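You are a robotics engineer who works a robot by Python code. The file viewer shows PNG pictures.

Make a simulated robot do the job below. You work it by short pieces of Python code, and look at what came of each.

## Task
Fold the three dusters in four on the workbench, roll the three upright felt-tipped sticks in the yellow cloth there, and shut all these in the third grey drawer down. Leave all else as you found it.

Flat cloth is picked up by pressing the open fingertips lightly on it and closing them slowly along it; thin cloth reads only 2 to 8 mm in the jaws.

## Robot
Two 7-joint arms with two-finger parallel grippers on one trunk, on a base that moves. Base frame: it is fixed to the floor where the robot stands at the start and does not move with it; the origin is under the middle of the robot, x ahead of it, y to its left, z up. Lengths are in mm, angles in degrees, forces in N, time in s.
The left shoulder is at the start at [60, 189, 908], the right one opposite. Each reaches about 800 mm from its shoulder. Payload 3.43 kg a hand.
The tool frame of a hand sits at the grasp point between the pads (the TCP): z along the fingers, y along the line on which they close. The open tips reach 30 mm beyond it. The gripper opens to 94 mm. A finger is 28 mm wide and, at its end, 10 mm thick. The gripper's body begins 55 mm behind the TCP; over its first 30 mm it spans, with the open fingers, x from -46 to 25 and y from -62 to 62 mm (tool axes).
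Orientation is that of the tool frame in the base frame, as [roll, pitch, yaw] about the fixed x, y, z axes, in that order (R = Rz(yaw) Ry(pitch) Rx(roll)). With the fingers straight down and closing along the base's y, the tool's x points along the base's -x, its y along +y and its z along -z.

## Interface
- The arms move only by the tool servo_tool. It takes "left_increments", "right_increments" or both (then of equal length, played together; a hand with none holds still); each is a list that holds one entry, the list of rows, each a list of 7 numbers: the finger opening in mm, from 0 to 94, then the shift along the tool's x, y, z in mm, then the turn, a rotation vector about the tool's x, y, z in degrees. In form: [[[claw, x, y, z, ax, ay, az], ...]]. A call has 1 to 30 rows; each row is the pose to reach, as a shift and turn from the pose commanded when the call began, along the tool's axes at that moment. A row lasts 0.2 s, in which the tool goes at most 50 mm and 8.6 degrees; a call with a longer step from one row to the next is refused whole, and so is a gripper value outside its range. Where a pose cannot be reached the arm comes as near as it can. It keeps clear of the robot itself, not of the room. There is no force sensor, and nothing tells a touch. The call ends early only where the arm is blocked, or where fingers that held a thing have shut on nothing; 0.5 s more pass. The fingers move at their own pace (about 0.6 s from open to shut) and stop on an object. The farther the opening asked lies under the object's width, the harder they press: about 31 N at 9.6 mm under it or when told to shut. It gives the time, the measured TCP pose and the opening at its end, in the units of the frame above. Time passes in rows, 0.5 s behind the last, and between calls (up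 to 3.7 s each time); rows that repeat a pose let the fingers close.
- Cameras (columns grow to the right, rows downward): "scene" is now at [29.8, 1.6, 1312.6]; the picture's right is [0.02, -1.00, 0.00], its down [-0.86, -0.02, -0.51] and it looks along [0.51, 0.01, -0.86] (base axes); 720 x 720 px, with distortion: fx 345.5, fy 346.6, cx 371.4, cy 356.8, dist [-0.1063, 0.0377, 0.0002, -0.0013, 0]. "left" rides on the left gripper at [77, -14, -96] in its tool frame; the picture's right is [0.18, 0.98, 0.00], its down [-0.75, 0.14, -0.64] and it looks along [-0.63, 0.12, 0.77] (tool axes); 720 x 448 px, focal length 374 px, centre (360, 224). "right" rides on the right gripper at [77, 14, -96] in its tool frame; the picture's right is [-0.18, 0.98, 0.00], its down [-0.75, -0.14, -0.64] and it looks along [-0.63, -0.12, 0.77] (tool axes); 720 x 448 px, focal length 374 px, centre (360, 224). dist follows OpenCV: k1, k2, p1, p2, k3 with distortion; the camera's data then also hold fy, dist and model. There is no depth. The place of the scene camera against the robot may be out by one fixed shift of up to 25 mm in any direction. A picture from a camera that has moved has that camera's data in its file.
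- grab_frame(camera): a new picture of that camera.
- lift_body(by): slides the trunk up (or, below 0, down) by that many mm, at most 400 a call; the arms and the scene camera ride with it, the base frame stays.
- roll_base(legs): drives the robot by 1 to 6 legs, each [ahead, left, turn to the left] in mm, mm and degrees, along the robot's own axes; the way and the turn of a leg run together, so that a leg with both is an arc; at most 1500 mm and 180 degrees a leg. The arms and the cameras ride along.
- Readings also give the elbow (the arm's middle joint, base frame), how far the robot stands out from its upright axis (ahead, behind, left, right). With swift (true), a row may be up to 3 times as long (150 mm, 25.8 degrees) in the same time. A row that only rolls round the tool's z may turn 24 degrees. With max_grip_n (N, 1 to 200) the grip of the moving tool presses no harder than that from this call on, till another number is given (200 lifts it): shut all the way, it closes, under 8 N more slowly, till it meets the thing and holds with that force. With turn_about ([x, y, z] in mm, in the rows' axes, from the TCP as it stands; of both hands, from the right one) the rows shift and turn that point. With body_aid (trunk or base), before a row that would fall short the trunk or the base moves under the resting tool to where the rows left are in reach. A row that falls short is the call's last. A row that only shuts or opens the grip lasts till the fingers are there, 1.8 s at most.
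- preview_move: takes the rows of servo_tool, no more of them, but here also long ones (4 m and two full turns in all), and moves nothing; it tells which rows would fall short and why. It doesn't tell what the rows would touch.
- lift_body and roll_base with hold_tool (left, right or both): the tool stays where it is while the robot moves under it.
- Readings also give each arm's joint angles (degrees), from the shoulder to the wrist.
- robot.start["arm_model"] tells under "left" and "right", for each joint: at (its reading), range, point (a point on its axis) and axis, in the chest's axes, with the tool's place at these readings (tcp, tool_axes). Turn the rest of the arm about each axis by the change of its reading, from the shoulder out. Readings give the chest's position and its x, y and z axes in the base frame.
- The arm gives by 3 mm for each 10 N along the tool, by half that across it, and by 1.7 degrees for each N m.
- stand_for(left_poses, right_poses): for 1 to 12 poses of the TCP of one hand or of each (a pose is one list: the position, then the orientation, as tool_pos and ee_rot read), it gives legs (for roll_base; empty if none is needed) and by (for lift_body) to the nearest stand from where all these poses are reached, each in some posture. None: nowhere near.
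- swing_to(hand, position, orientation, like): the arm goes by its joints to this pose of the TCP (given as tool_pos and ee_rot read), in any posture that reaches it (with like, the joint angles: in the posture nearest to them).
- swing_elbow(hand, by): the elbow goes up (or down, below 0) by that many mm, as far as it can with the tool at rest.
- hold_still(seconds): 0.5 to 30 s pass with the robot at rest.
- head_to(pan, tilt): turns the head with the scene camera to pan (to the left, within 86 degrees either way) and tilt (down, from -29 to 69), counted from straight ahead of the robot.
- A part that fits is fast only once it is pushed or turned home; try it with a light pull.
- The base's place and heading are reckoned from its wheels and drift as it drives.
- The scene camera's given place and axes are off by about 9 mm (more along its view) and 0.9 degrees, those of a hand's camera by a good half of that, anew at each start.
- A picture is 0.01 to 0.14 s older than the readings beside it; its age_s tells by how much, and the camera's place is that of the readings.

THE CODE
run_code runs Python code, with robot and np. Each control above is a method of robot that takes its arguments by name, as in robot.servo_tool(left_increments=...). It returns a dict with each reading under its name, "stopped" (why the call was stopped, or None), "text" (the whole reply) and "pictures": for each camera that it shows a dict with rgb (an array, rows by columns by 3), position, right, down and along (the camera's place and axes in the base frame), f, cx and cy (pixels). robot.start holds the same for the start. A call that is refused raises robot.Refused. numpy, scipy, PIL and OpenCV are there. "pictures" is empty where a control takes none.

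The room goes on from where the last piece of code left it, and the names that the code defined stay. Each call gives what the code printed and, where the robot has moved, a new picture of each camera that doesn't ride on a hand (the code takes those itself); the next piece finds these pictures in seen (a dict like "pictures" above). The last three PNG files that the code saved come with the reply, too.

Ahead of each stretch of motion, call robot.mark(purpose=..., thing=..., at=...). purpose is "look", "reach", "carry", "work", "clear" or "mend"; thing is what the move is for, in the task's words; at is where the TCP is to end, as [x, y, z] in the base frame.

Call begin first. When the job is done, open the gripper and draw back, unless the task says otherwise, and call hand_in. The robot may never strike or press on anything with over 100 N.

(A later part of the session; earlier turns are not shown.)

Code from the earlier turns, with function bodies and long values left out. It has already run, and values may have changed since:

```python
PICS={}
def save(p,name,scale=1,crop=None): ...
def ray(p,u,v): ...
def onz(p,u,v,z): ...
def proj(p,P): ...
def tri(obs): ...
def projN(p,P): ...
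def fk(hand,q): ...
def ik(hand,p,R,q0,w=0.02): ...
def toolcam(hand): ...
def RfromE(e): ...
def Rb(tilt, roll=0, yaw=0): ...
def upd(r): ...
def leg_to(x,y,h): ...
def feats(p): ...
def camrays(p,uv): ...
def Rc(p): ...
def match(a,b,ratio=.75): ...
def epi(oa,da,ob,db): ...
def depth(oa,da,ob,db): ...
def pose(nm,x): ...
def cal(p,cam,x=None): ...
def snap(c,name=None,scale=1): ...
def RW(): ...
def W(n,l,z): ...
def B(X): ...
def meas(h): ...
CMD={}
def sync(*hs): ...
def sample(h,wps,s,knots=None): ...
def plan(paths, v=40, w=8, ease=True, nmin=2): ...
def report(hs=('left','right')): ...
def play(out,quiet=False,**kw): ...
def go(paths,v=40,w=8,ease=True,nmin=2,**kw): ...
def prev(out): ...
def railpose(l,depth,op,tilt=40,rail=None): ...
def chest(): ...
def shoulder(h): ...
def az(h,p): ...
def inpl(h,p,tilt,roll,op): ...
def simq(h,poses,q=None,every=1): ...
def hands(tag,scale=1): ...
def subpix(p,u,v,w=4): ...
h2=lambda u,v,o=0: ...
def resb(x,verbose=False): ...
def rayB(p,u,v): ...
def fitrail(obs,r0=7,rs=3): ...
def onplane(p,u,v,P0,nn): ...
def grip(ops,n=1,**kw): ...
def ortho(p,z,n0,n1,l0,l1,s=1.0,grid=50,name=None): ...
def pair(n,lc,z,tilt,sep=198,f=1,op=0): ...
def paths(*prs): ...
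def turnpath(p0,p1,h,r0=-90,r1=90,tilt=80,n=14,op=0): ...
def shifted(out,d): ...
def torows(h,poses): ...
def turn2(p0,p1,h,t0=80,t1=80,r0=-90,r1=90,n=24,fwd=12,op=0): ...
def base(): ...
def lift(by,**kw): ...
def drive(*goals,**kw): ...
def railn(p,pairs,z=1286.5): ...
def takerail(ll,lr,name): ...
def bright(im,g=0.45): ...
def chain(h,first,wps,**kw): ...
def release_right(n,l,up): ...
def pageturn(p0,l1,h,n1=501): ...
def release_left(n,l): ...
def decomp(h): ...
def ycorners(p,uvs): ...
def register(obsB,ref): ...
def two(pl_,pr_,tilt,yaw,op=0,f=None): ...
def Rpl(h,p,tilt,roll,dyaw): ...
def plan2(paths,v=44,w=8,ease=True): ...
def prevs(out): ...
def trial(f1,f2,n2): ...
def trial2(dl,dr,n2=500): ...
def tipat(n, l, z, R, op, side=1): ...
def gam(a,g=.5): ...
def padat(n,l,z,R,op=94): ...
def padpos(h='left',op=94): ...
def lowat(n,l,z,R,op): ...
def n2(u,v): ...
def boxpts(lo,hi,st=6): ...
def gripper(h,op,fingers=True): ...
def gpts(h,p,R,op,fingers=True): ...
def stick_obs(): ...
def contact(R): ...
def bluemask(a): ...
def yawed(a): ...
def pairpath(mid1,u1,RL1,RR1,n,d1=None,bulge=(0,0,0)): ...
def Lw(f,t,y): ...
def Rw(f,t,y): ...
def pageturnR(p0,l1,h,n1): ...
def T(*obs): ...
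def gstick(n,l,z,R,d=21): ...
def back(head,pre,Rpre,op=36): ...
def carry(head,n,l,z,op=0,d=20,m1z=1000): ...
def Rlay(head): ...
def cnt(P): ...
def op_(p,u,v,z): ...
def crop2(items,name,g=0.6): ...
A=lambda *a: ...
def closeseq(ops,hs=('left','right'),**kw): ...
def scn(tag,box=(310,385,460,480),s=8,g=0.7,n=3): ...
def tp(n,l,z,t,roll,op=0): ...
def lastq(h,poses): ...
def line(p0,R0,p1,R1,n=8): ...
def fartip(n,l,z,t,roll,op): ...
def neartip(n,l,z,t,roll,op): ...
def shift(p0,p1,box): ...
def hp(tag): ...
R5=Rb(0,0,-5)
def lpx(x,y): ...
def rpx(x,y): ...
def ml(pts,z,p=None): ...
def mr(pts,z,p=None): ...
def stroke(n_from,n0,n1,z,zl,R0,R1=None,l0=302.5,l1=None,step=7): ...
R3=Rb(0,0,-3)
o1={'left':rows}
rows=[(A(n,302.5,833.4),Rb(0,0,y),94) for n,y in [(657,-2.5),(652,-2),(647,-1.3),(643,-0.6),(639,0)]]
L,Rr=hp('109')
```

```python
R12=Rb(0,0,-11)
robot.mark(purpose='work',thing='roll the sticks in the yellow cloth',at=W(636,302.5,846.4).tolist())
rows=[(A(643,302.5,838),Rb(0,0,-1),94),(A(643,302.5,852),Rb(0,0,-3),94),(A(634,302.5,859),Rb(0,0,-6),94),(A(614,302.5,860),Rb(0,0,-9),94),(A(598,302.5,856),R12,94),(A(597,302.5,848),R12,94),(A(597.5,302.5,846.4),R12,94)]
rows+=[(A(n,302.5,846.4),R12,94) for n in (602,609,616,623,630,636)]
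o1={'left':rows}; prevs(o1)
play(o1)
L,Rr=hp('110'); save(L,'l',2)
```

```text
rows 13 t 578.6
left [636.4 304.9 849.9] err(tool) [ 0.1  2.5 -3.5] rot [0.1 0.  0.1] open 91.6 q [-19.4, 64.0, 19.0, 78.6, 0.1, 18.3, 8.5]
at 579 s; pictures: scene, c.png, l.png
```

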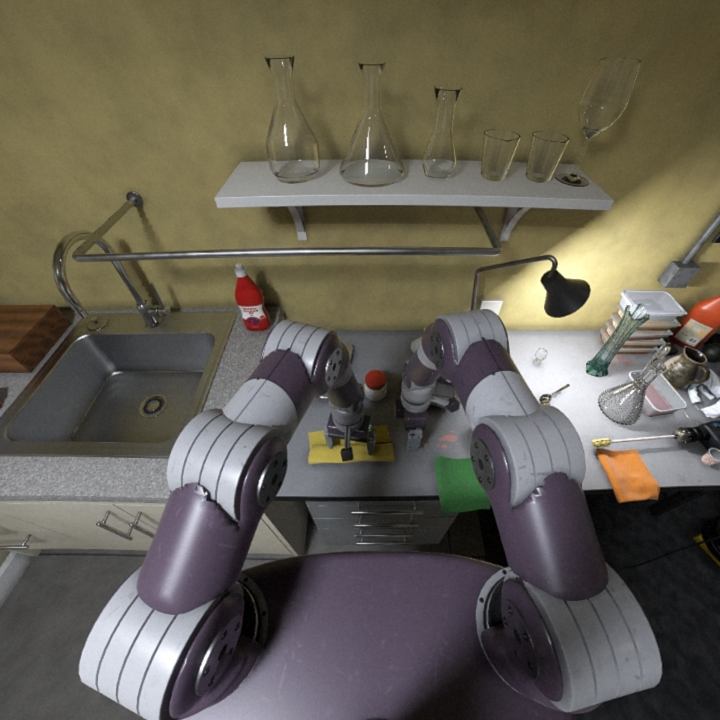

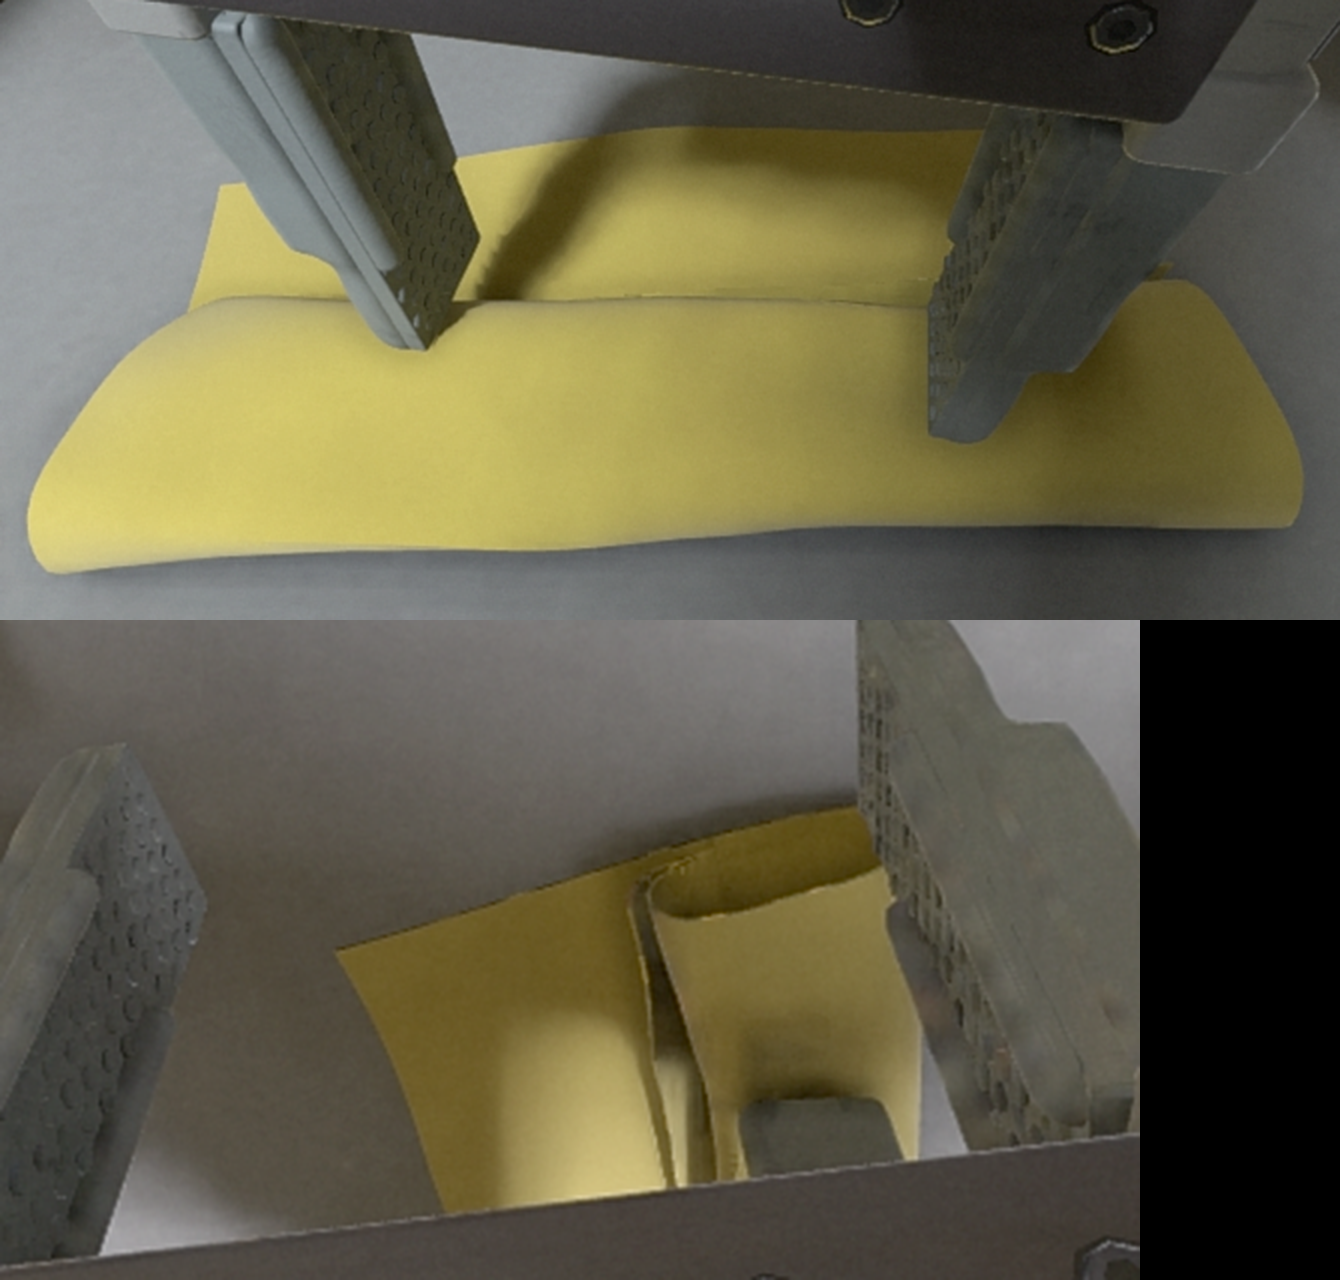

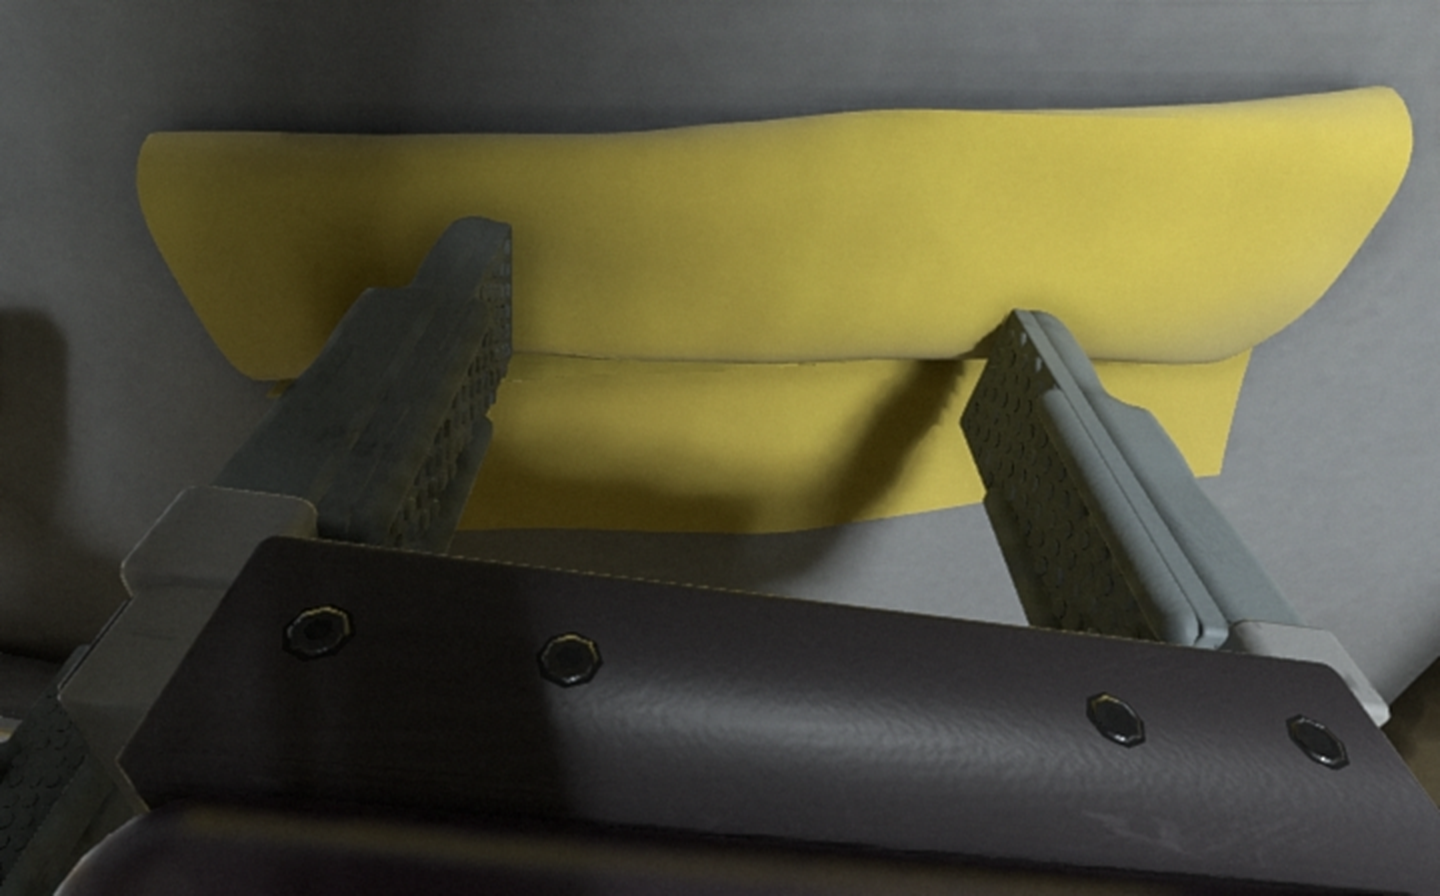

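```python
print('rear',ml([(55,572),(350,548),(560,549),(800,527),(1000,525),(1285,526)],808))
print('front',ml([(230,297),(470,301),(700,297),(920,306),(1170,279)],820))
print('far',ml([(220,185),(460,157),(680,127),(980,130)],805))
print('right lip',mr([(632,905),(675,1185)],810),'front',mr([(650,885),(715,1120)],814),'rear',mr([(922,1040),(919,1150)],812),'far',mr([(336,951)],805))
```

```text
rear [[597.1, 414.5, 808.0], [600.5, 365.0, 808.0], [599.9, 327.9, 808.0], [603.2, 284.8, 808.0], [603.1, 248.1, 808.0], [602.3, 195.4, 808.0]]
front [[645.8, 398.3, 820.0], [644.5, 349.7, 820.0], [645.2, 303.0, 820.0], [642.8, 258.0, 820.0], [649.2, 203.5, 820.0]]
far [[689.9, 425.5, 805.0], [699.8, 366.8, 805.0], [711.3, 308.6, 805.0], [710.1, 225.1, 805.0]]
right lip [[656.6, 202.8, 810.0], [658.4, 290.8, 810.0]] front [[652.9, 195.3, 814.0], [647.3, 263.7, 814.0]] rear [[603.2, 250.6, 812.0], [602.7, 288.4, 812.0]] far [[714.3, 206.0, 805.0]]
at 579 s; pictures: none, as the robot has not moved
```

```python
Ry=lambda y: Rb(0,0,y)
def strokes(specs):
    rows=[]; save_=[CMD['left'][0].copy(),CMD['left'][1].copy()]
    for n0,n1,z,y0,y1 in specs:
        o=stroke(CMD['left'][0][0],n0,n1,z,z+9.5,Ry(y0),Ry(y1),step=9)['left']
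        rows+=o; CMD['left'][0]=o[-1][0].copy(); CMD['left'][1]=o[-1][1].copy()
    CMD['left'][0],CMD['left'][1]=save_
    return {'left':rows}
o1=strokes([(616,659,846.8,-11,-9),(637.5,681,847.2,-10,-8)])
prevs(o1)
robot.mark(purpose='work',thing='roll the sticks in the yellow cloth',at=W(681,302.5,847).tolist())
play(o1)
L,Rr=hp('111')
```

```text
rows 20 t 584.1
left [680.6 304.3 848.9] err(tool) [ 0.6  1.7 -1.7] rot [0.2 0.1 0. ] open 91.6 q [-17.6, 70.4, 14.4, 68.2, 0.3, 27.0, 9.6]
at 584 s; pictures: scene, c.png
```

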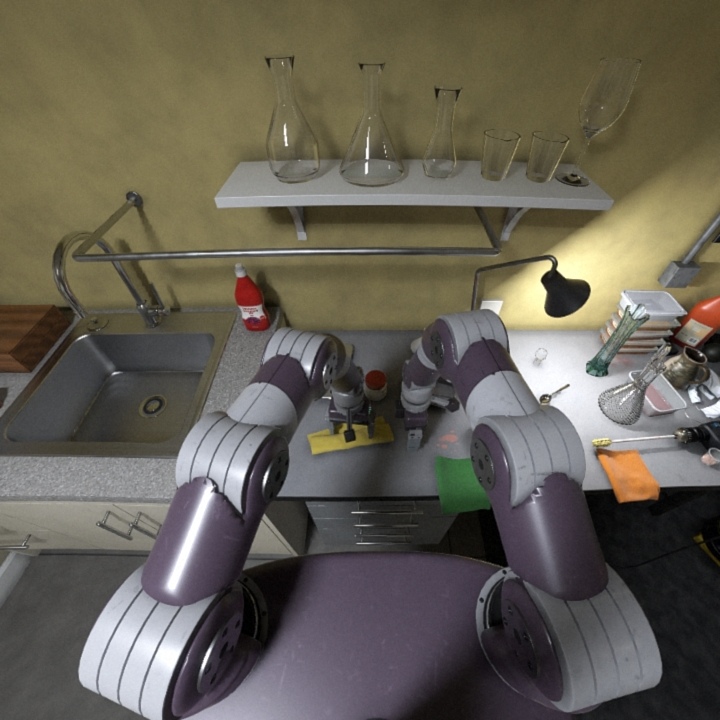

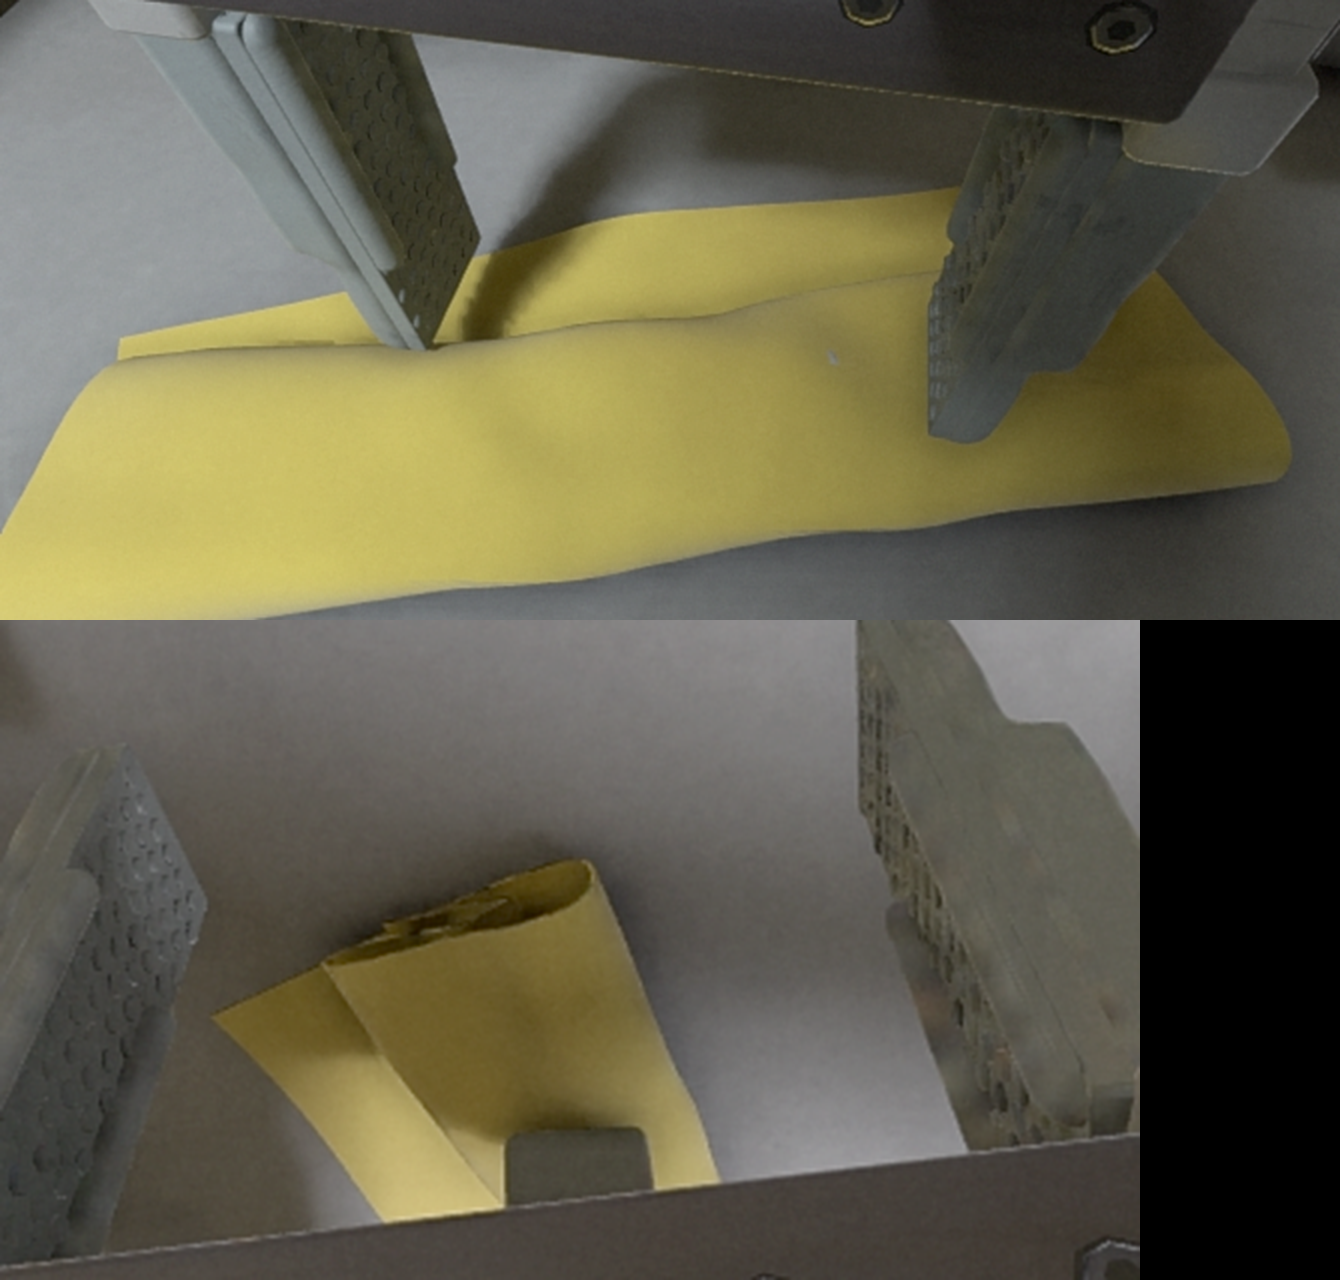

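```python
print('rear',ml([(260,618),(450,590),(600,577),(800,535),(1000,513),(1275,482)],808))
print('front',ml([(108,366),(250,348),(430,347),(600,323),(720,314),(935,272)],820))
print('far',ml([(120,338),(345,293),(620,215),(800,203),(958,188)],805))
print('right front',mr([(325,963),(400,1080),(500,1205)],812),'rear',mr([(592,865),(690,1100),(718,1178)],810),'far',mr([(212,1017),(385,1220)],805))
s=scn('111',box=(290,395,440,490)); save(L,'l',2)
```

```text
rear [[630.2, 373.0, 808.0], [635.8, 342.7, 808.0], [638.9, 317.5, 808.0], [647.4, 282.6, 808.0], [652.9, 245.6, 808.0], [661.0, 191.8, 808.0]]
front [[668.6, 413.0, 820.0], [673.6, 388.4, 820.0], [675.4, 354.2, 820.0], [682.4, 322.4, 820.0], [685.6, 298.7, 820.0], [698.2, 253.8, 820.0]]
far [[682.7, 427.6, 805.0], [696.5, 383.9, 805.0], [722.6, 324.6, 805.0], [728.9, 279.8, 805.0], [736.2, 238.8, 805.0]]
right front [[714.7, 202.4, 812.0], [710.0, 237.7, 812.0], [699.2, 285.8, 812.0]] rear [[662.4, 192.0, 810.0], [651.9, 261.0, 810.0], [648.4, 290.8, 810.0]] far [[744.1, 217.9, 805.0], [729.9, 294.9, 805.0]]
at 584 s; pictures: sc.png, l.png
```

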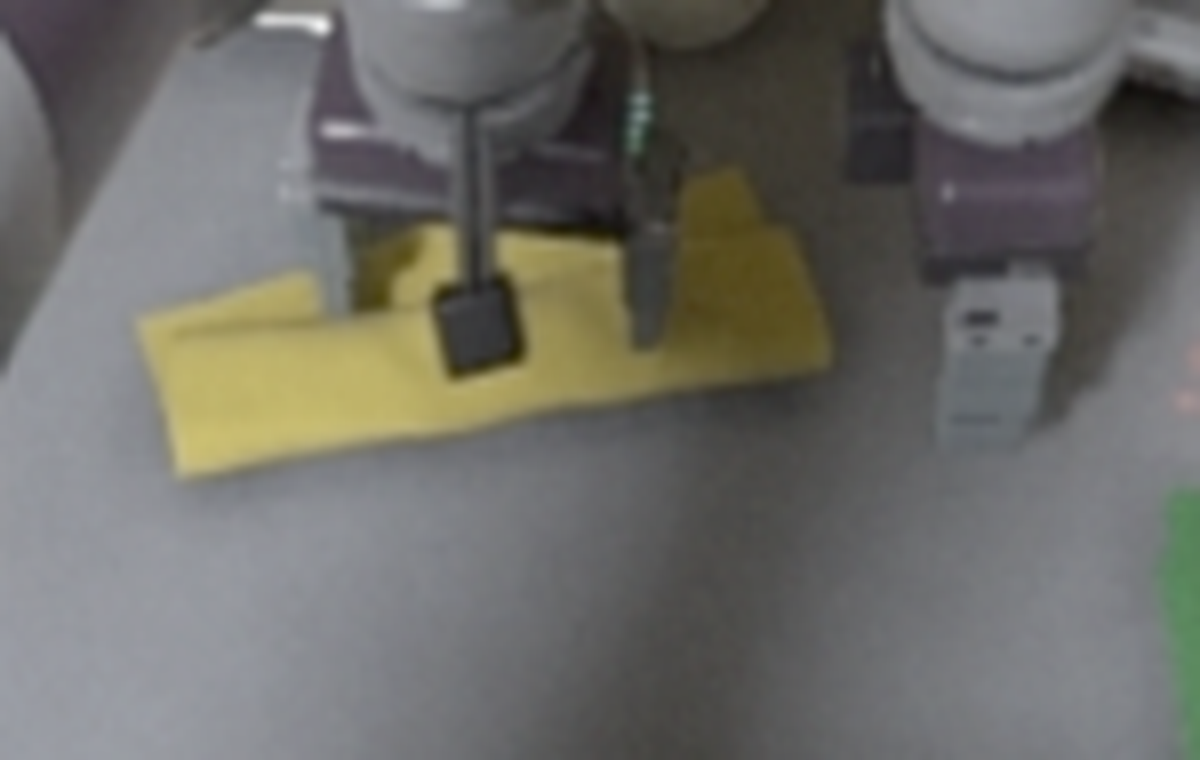

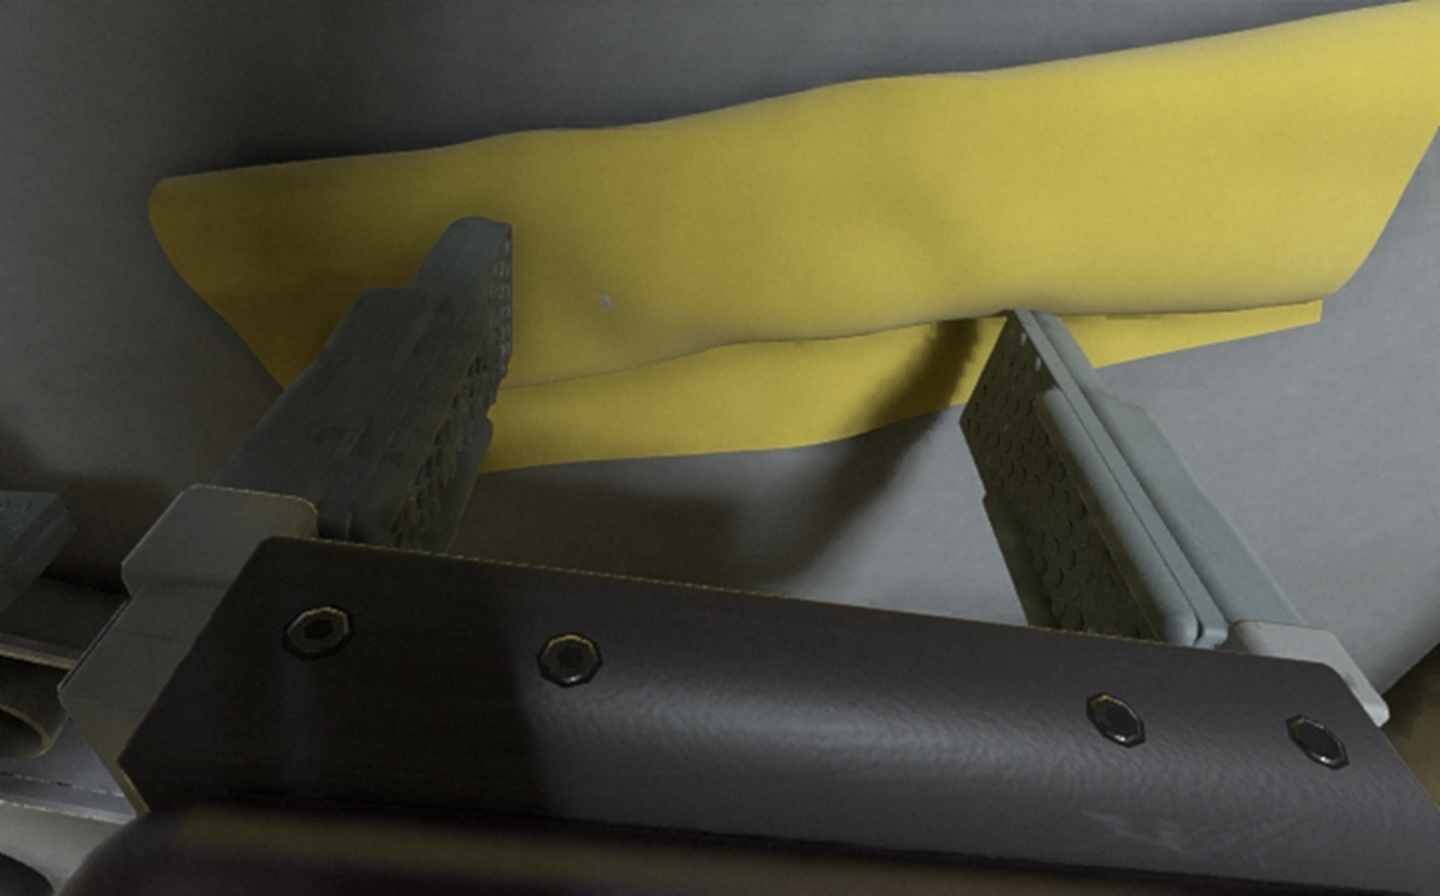

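```python
o1=stroke(681,659,699,845.8,856,Ry(2),Ry(1),l0=303,l1=309,step=8)
prevs(o1)
play(o1)
L,Rr=hp('112'); s=scn('112',box=(290,385,440,480))
```

```text
Traceback (most recent call last):
  File "code205", line 3, in <module>
    play(o1)
    ~~~~^^^^
  File "code15", line 49, in play
    r=upd(robot.servo_tool(**{h+'_increments':torows(h,ps[i:i+m]) for h,ps in out.items()},**kw))
          ~~~~~~~~~~~~~~~~^^^^^^^^^^^^^^^^^^^^^^^^^^^^^^^^^^^^^^^^^^^^^^^^^^^^^^^^^^^^^^^^^^^^^^
Refused: row 2 steps farther than a row can; nothing moved
at 584 s; pictures: scene
```

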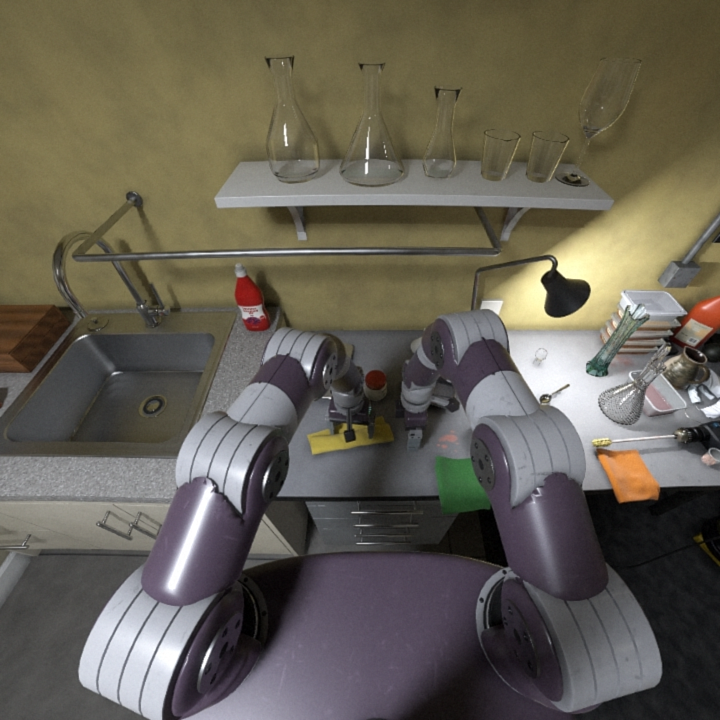

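```python
print(CMD['left'][0])
o1['left'][1]=(o1['left'][1][0],Ry(-3),94)
play(o1)
L,Rr=hp('112'); s=scn('112',box=(290,385,440,480))
```

```text
[681.  302.5 847.2]
rows 10 t 586.5
left [699.1 310.6 850.1] err(tool) [-0.1  1.6 -4.3] rot [ 0.1 -0.  -0.2] open 91.6 q [-16.2, 73.1, 12.4, 63.7, 0.2, 30.7, 17.5]
at 587 s; pictures: scene, c.png, sc.png
```

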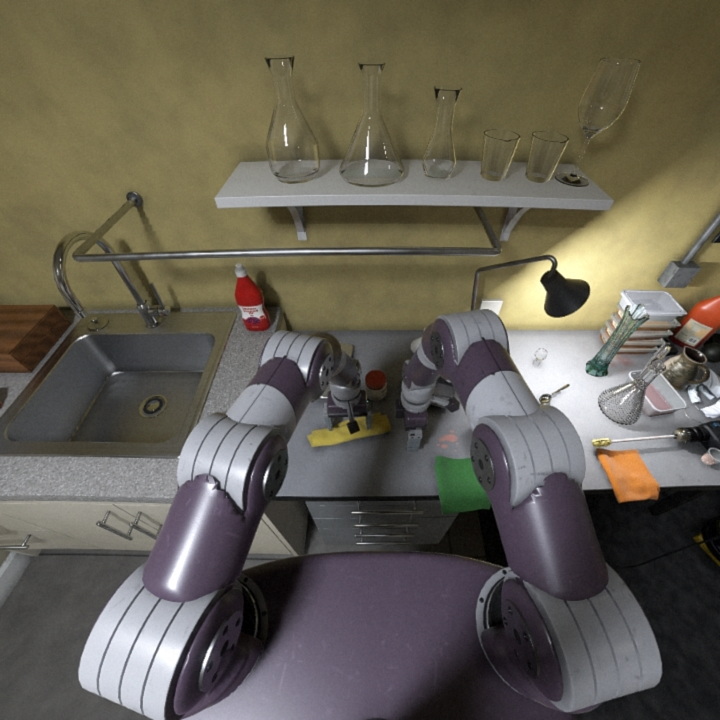

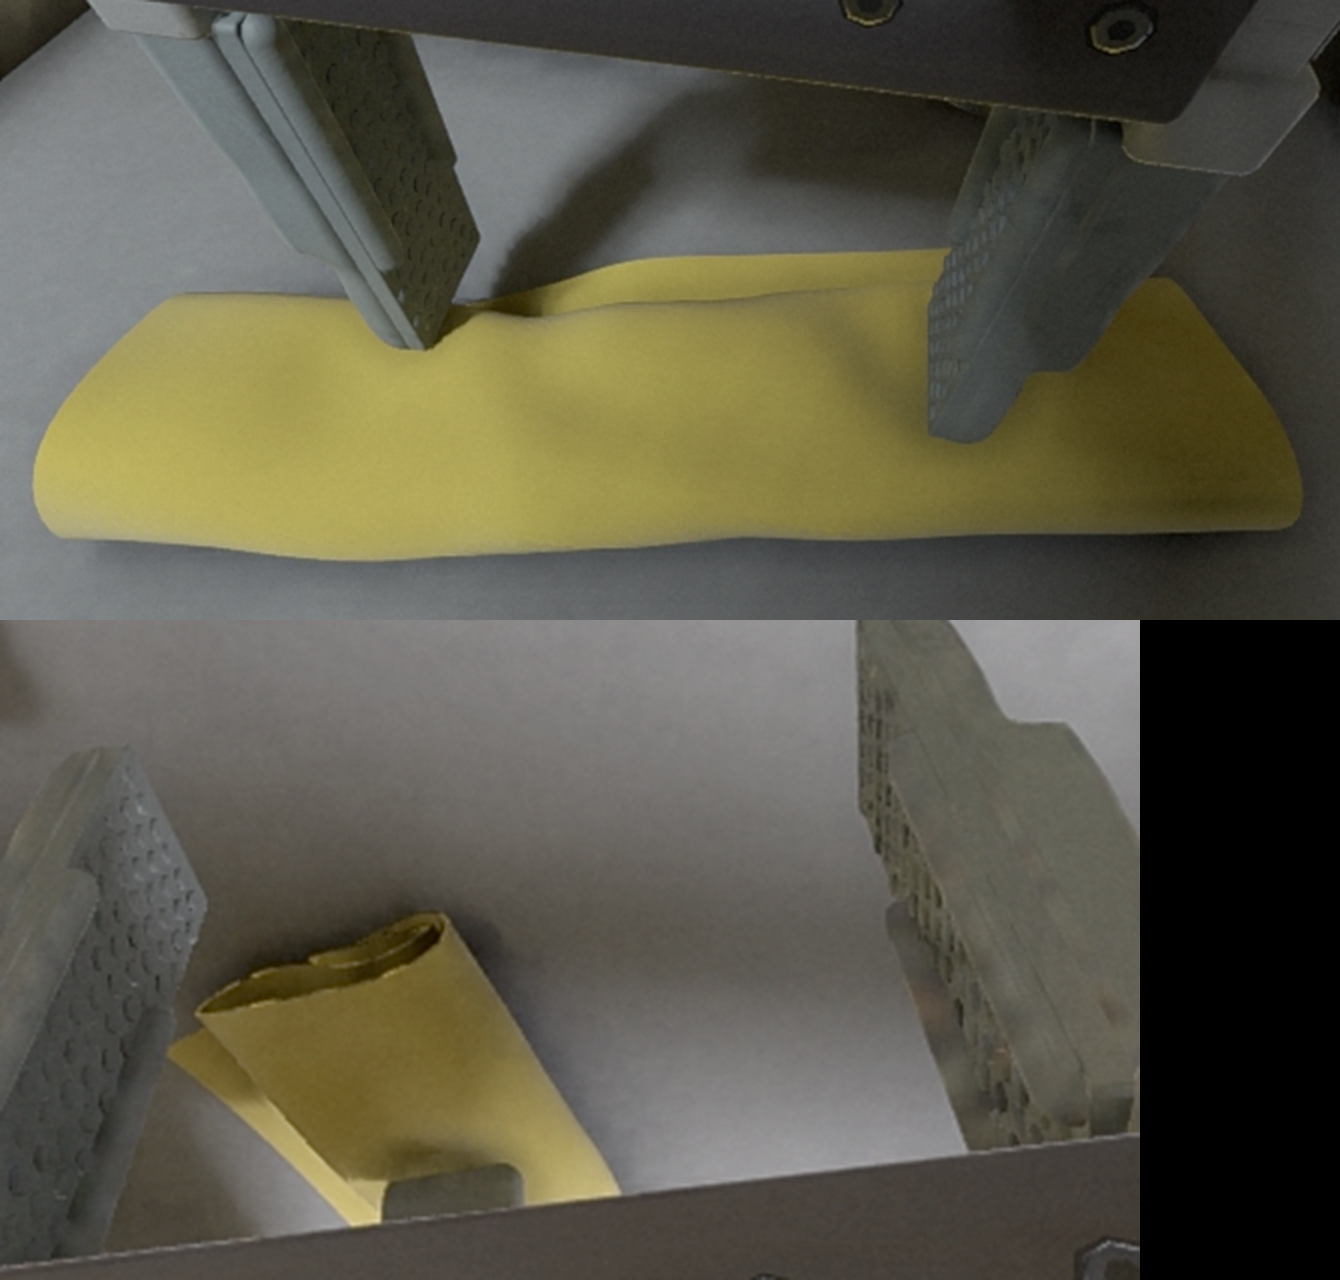

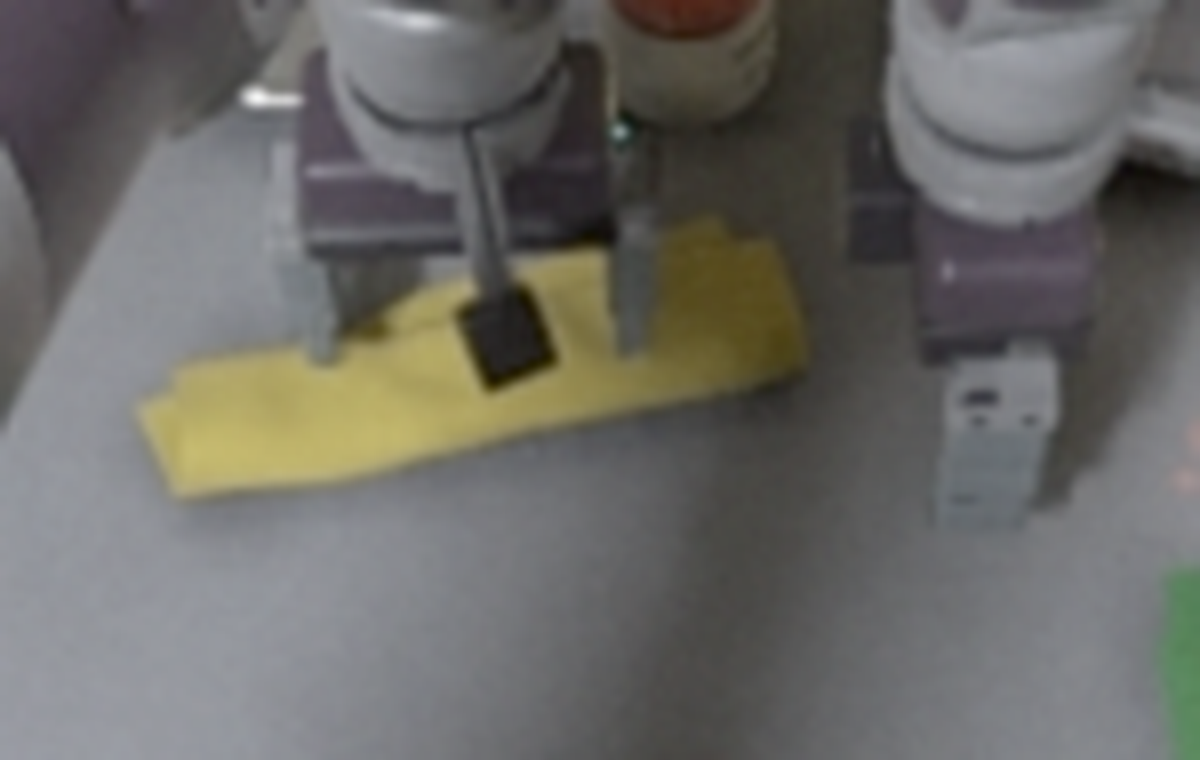

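```python
print('rear',ml([(60,538),(350,560),(560,549),(750,537),(1000,534),(1285,528)],808))
print('front',ml([(178,294),(345,298),(470,307),(540,318),(720,299),(930,284),(1170,279)],820))
print('far',ml([(480,301),(650,258),(800,254),(945,248)],805))
print('right front',mr([(196,1013),(290,1130),(370,1205)],812),'rear',mr([(443,913),(530,1060),(618,1190)],810),'far',mr([(167,1054),(350,1222)],805))
s=PICS['s112']
print('jar base', np.round(op_(s,290+690/8,385+128/8,805),1),'left corner',np.round(op_(s,290+135/8,385+408/8,805),1))
```

```text
rear [[643.0, 413.3, 808.0], [649.9, 361.3, 808.0], [659.1, 325.8, 808.0], [667.9, 292.9, 808.0], [677.6, 248.4, 808.0], [689.4, 196.6, 808.0]]
front [[687.4, 415.1, 820.0], [693.5, 381.7, 820.0], [696.8, 356.1, 820.0], [697.2, 341.4, 820.0], [709.1, 307.0, 820.0], [721.9, 264.6, 820.0], [733.9, 214.5, 820.0]]
far [[707.0, 361.9, 805.0], [726.8, 327.3, 805.0], [735.5, 292.3, 805.0], [744.7, 258.0, 805.0]]
right front [[742.4, 209.4, 812.0], [736.8, 247.7, 812.0], [728.0, 278.3, 812.0]] rear [[690.6, 197.0, 810.0], [682.8, 240.1, 810.0], [671.5, 289.6, 810.0]] far [[756.8, 226.1, 805.0], [738.1, 293.6, 805.0]]
jar base [791.4 235.9 805. ] left corner [679.6 428.2 805. ]
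at 587 s; pictures: none, as the robot has not moved
```

```python
o1=stroke(699,681,720,846.5,857,Ry(4.5),Ry(2.5),l0=311,l1=317,step=8)
prevs(o1)
robot.mark(purpose='work',thing='roll the sticks in the yellow cloth',at=W(720,317,846.5).tolist())
play(o1)
L,Rr=hp('113'); s=scn('113',box=(290,385,440,480))
```

```text
rows 10 t 588.9
left [720.  318.6 849.4] err(tool) [-0.1  1.6 -2.9] rot [ 0.2  0.1 -0.4] open 91.6 q [-14.6, 76.8, 9.9, 58.2, 0.4, 34.9, 17.5]
at 589 s; pictures: scene, c.png, sc.png
```

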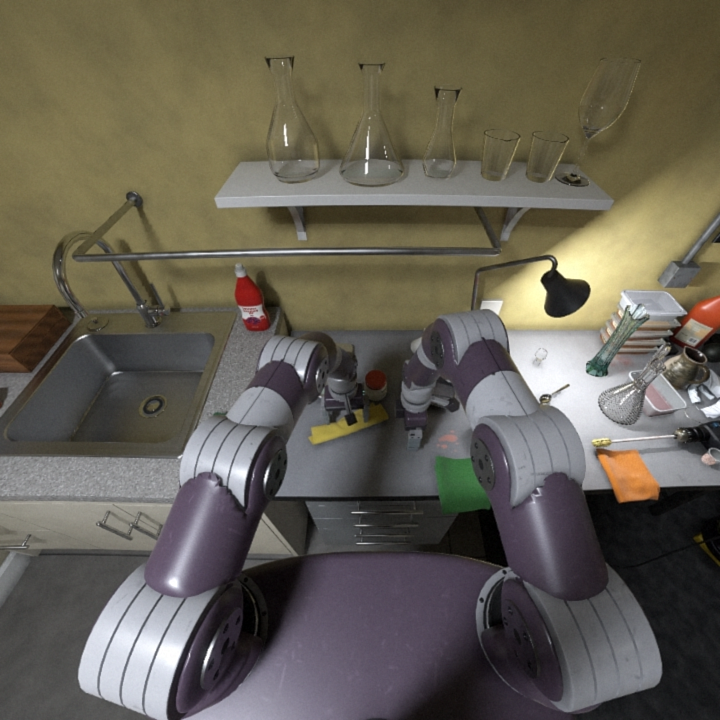

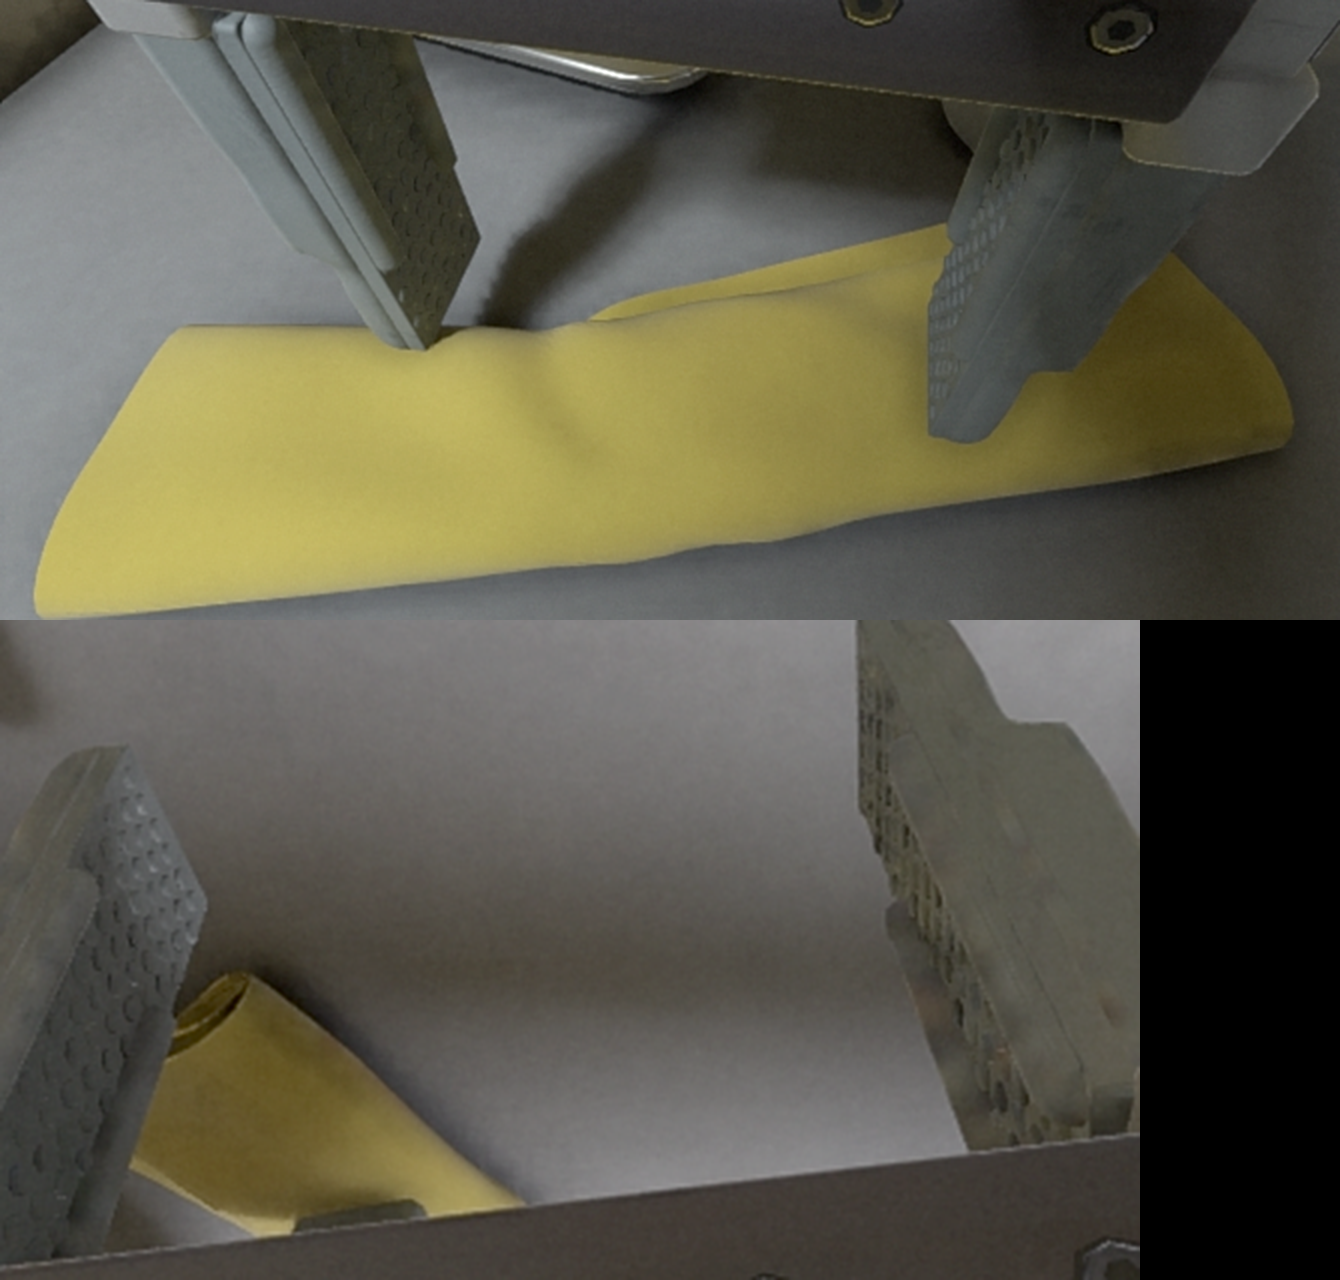

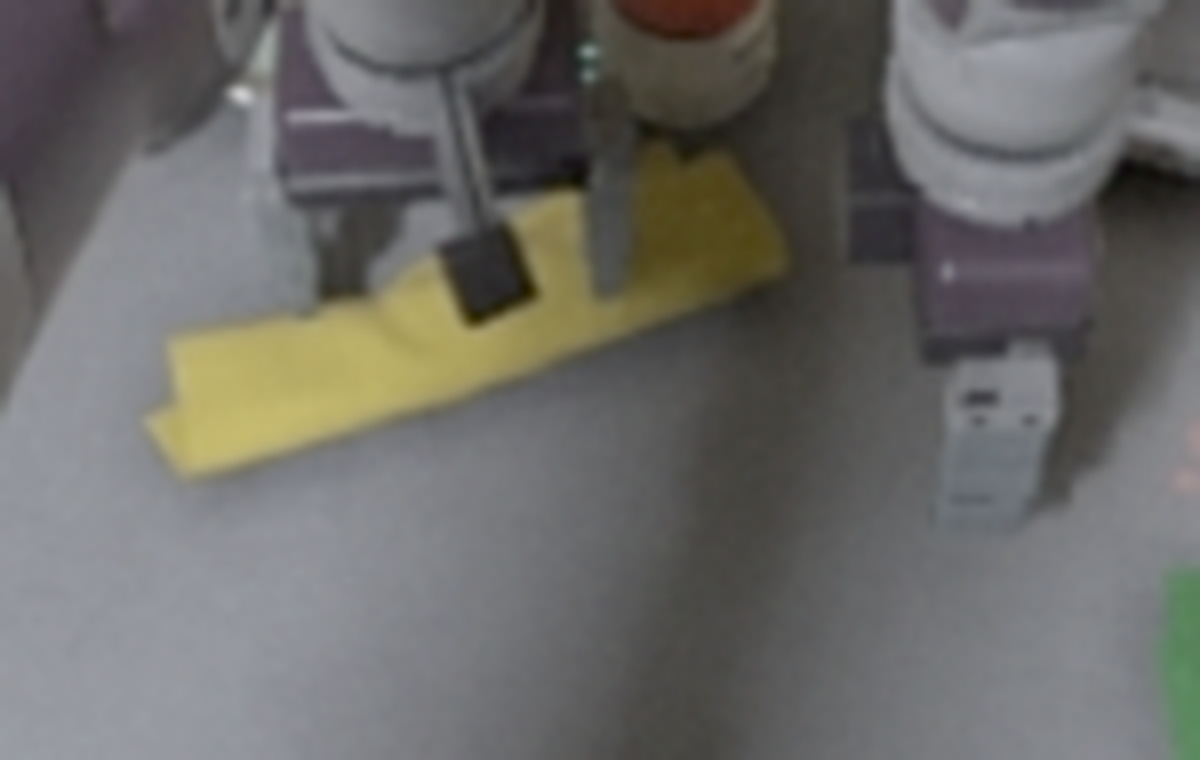

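```python
print('rear',ml([(42,614),(350,590),(560,567),(750,542),(900,511),(1100,484),(1285,445)],808))
print('front',ml([(180,326),(350,326),(470,327),(540,331),(720,297),(840,279),(935,256),(1175,254)],820))
print('far',ml([(590,320),(640,297),(800,260),(945,226)],805))
print('right rear',mr([(245,973),(380,1080),(525,1203)],810),'front',mr([(132,1165),(250,1235)],807))
s=PICS['s113']
sp=lambda x,y,z: np.round(op_(s,290+x/8,385+y/8,z),1)
print('jar base', sp(690,128,805),'left corner',sp(145,420,805),'right corner',sp(660,143,805),'right front',sp(722,152,812))
print('scale',ml([(420,40),(640,92)],807))
print('jar top',[np.round(op_(s,376,379,z),1) for z in (850,865,880)])
```

```text
rear [[649.9, 412.1, 808.0], [664.9, 364.5, 808.0], [676.6, 331.1, 808.0], [688.4, 299.6, 808.0], [700.1, 273.7, 808.0], [714.0, 237.0, 808.0], [730.7, 200.4, 808.0]]
front [[698.5, 416.2, 820.0], [706.3, 384.2, 820.0], [711.6, 361.3, 820.0], [714.0, 347.6, 820.0], [730.2, 315.0, 820.0], [740.6, 291.6, 820.0], [751.5, 272.5, 820.0], [764.6, 221.5, 820.0]]
far [[727.1, 343.7, 805.0], [735.6, 334.7, 805.0], [754.7, 300.8, 805.0], [773.7, 267.5, 805.0]]
right rear [[730.6, 203.2, 810.0], [714.5, 238.8, 810.0], [693.7, 289.2, 810.0]] front [[777.8, 257.1, 807.0], [762.1, 289.9, 807.0]]
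jar base [791.6 236.1 805. ] left corner [675.3 424.4 805. ] right corner [785.2 247.2 805. ] right front [776.3 225.  812. ]
scale [[807.1, 425.6, 807.0], [800.9, 354.5, 807.0]]
jar top [array([838. , 236.1, 850. ]), array([826.5, 236.5, 865. ]), array([815., 237., 880.])]
at 589 s; pictures: none, as the robot has not moved
```

```python
YW=21.5; fv=A(np.cos(np.radians(YW)),np.sin(np.radians(YW)),0); uv=A(-fv[1],fv[0],0)
Q=A(705,261,0)
def held(s,z,t,op,u=0,back=4.7,Q=None,yw=None,roll=-90):
    # pose with the point 'back' mm inside the tips, midway between the pads, at Q+s*f+u*u, height z
    Q=globals()['Q'] if Q is None else Q; yw=YW if yw is None else yw
    f=A(np.cos(np.radians(yw)),np.sin(np.radians(yw)),0); uu=A(-f[1],f[0],0)
    R=Rb(t,roll,yw); return (Q+s*f+u*uu+A(0,0,z)-(26.7-back)*R[:,2],R,op)
print(np.round(Rb(22,-90,YW),2), az('right',A(704,260,0)))
pr=[(A(672,152,872),Rb(0,-90,6),80),(A(684,205,876),Rb(8,-90,az('right',A(684,205,0))),50),held(2,846,18,30,u=-2),held(5,834,22,30,u=-2)]
pl=[(A(716,322,875),Ry(2),94),(A(660,395,900),Rb(-2,0,0),94),(A(615,428,905),Rb(-6,0,0),94),(A(605,432,905),Rb(-6,0,0),94)]
o1=plan({'left':pl,'right':pr},v=22,w=4)
prevs(o1); print(len(o1['left']))
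simq('right',o1['right'],every=2);
from scipy.spatial import cKDTree
print([round(cKDTree(gpts('left',*a)).query(gpts('right',*b))[0].min()) for a,b in zip(o1['left'],o1['right'])])
```

```text
[[ 0.4 -0.9  0.3]
 [-0.9 -0.3  0.1]
 [-0.  -0.4 -0.9]] 22.077843852056592
12
right 0 [670. 147. 868.] [-10  67  12  78   1  25 -82] 0.0
right 2 [673. 155. 873.] [-11  65  13  80   0  22 -86] 0.0
right 4 [677. 175. 875.] [-14  64  13  81   0  18 -89] 0.0
right 6 [683. 203. 876.] [-17  64  13  80   0  15 -90] 0.0
right 8 [696. 244. 872.] [-21  66  14  78  -1   8 -88] 0.0
right 10 [702. 258. 860.] [-22  69  11  81   6  -1 -95] 0.1
right 11 [703. 258. 854.] [-22  70  11  81   3  -4 -92] 0.0
[60, 57, 55, 58, 64, 68, 70, 68, 63, 64, 70, 72]
at 589 s; pictures: scene
```

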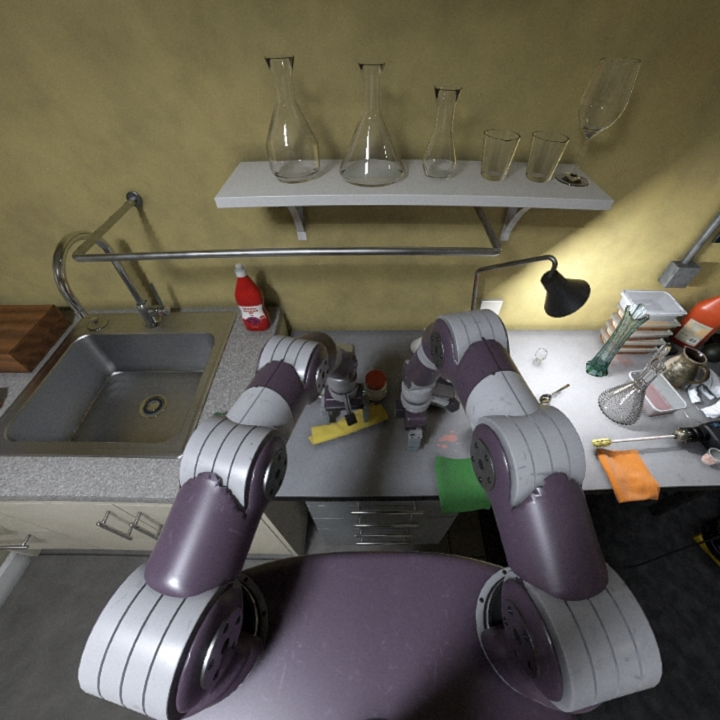

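```python
pr=[(A(672,152,872),Rb(0,-90,6),80),(A(684,205,876),Rb(6,-90,az('right',A(684,205,0))),50),held(4,846,13,30,u=-2),held(6,835,15.5,30,u=-2)]
o1=plan({'left':pl,'right':pr},v=22,w=4)
prevs(o1)
robot.mark(purpose='reach',thing='back edge of the yellow roll, to turn it over',at=W(*pr[-1][0]).tolist())
play(o1)
hands('114',2); s=scn('114',box=(290,385,440,480))
```

```text
rows 12 t 592.2
left [604.  434.2 906. ] err(tool) [ 1.1  2.2 -0.9] rot [0.2 0.  0. ] open 91.6 q [-1.7, 49.3, 24.0, 91.4, 1.1, 21.2, 1.0]
right [707.4 262.4 857.9] err(tool) [-2.4 -3.  -0.9] rot [ 0.2 -0.1  0.3] open 30.4 q [-22.5, 69.3, 13.3, 73.2, -0.5, 8.4, -88.4]
at 592 s; pictures: scene, hands.png, sc.png
```

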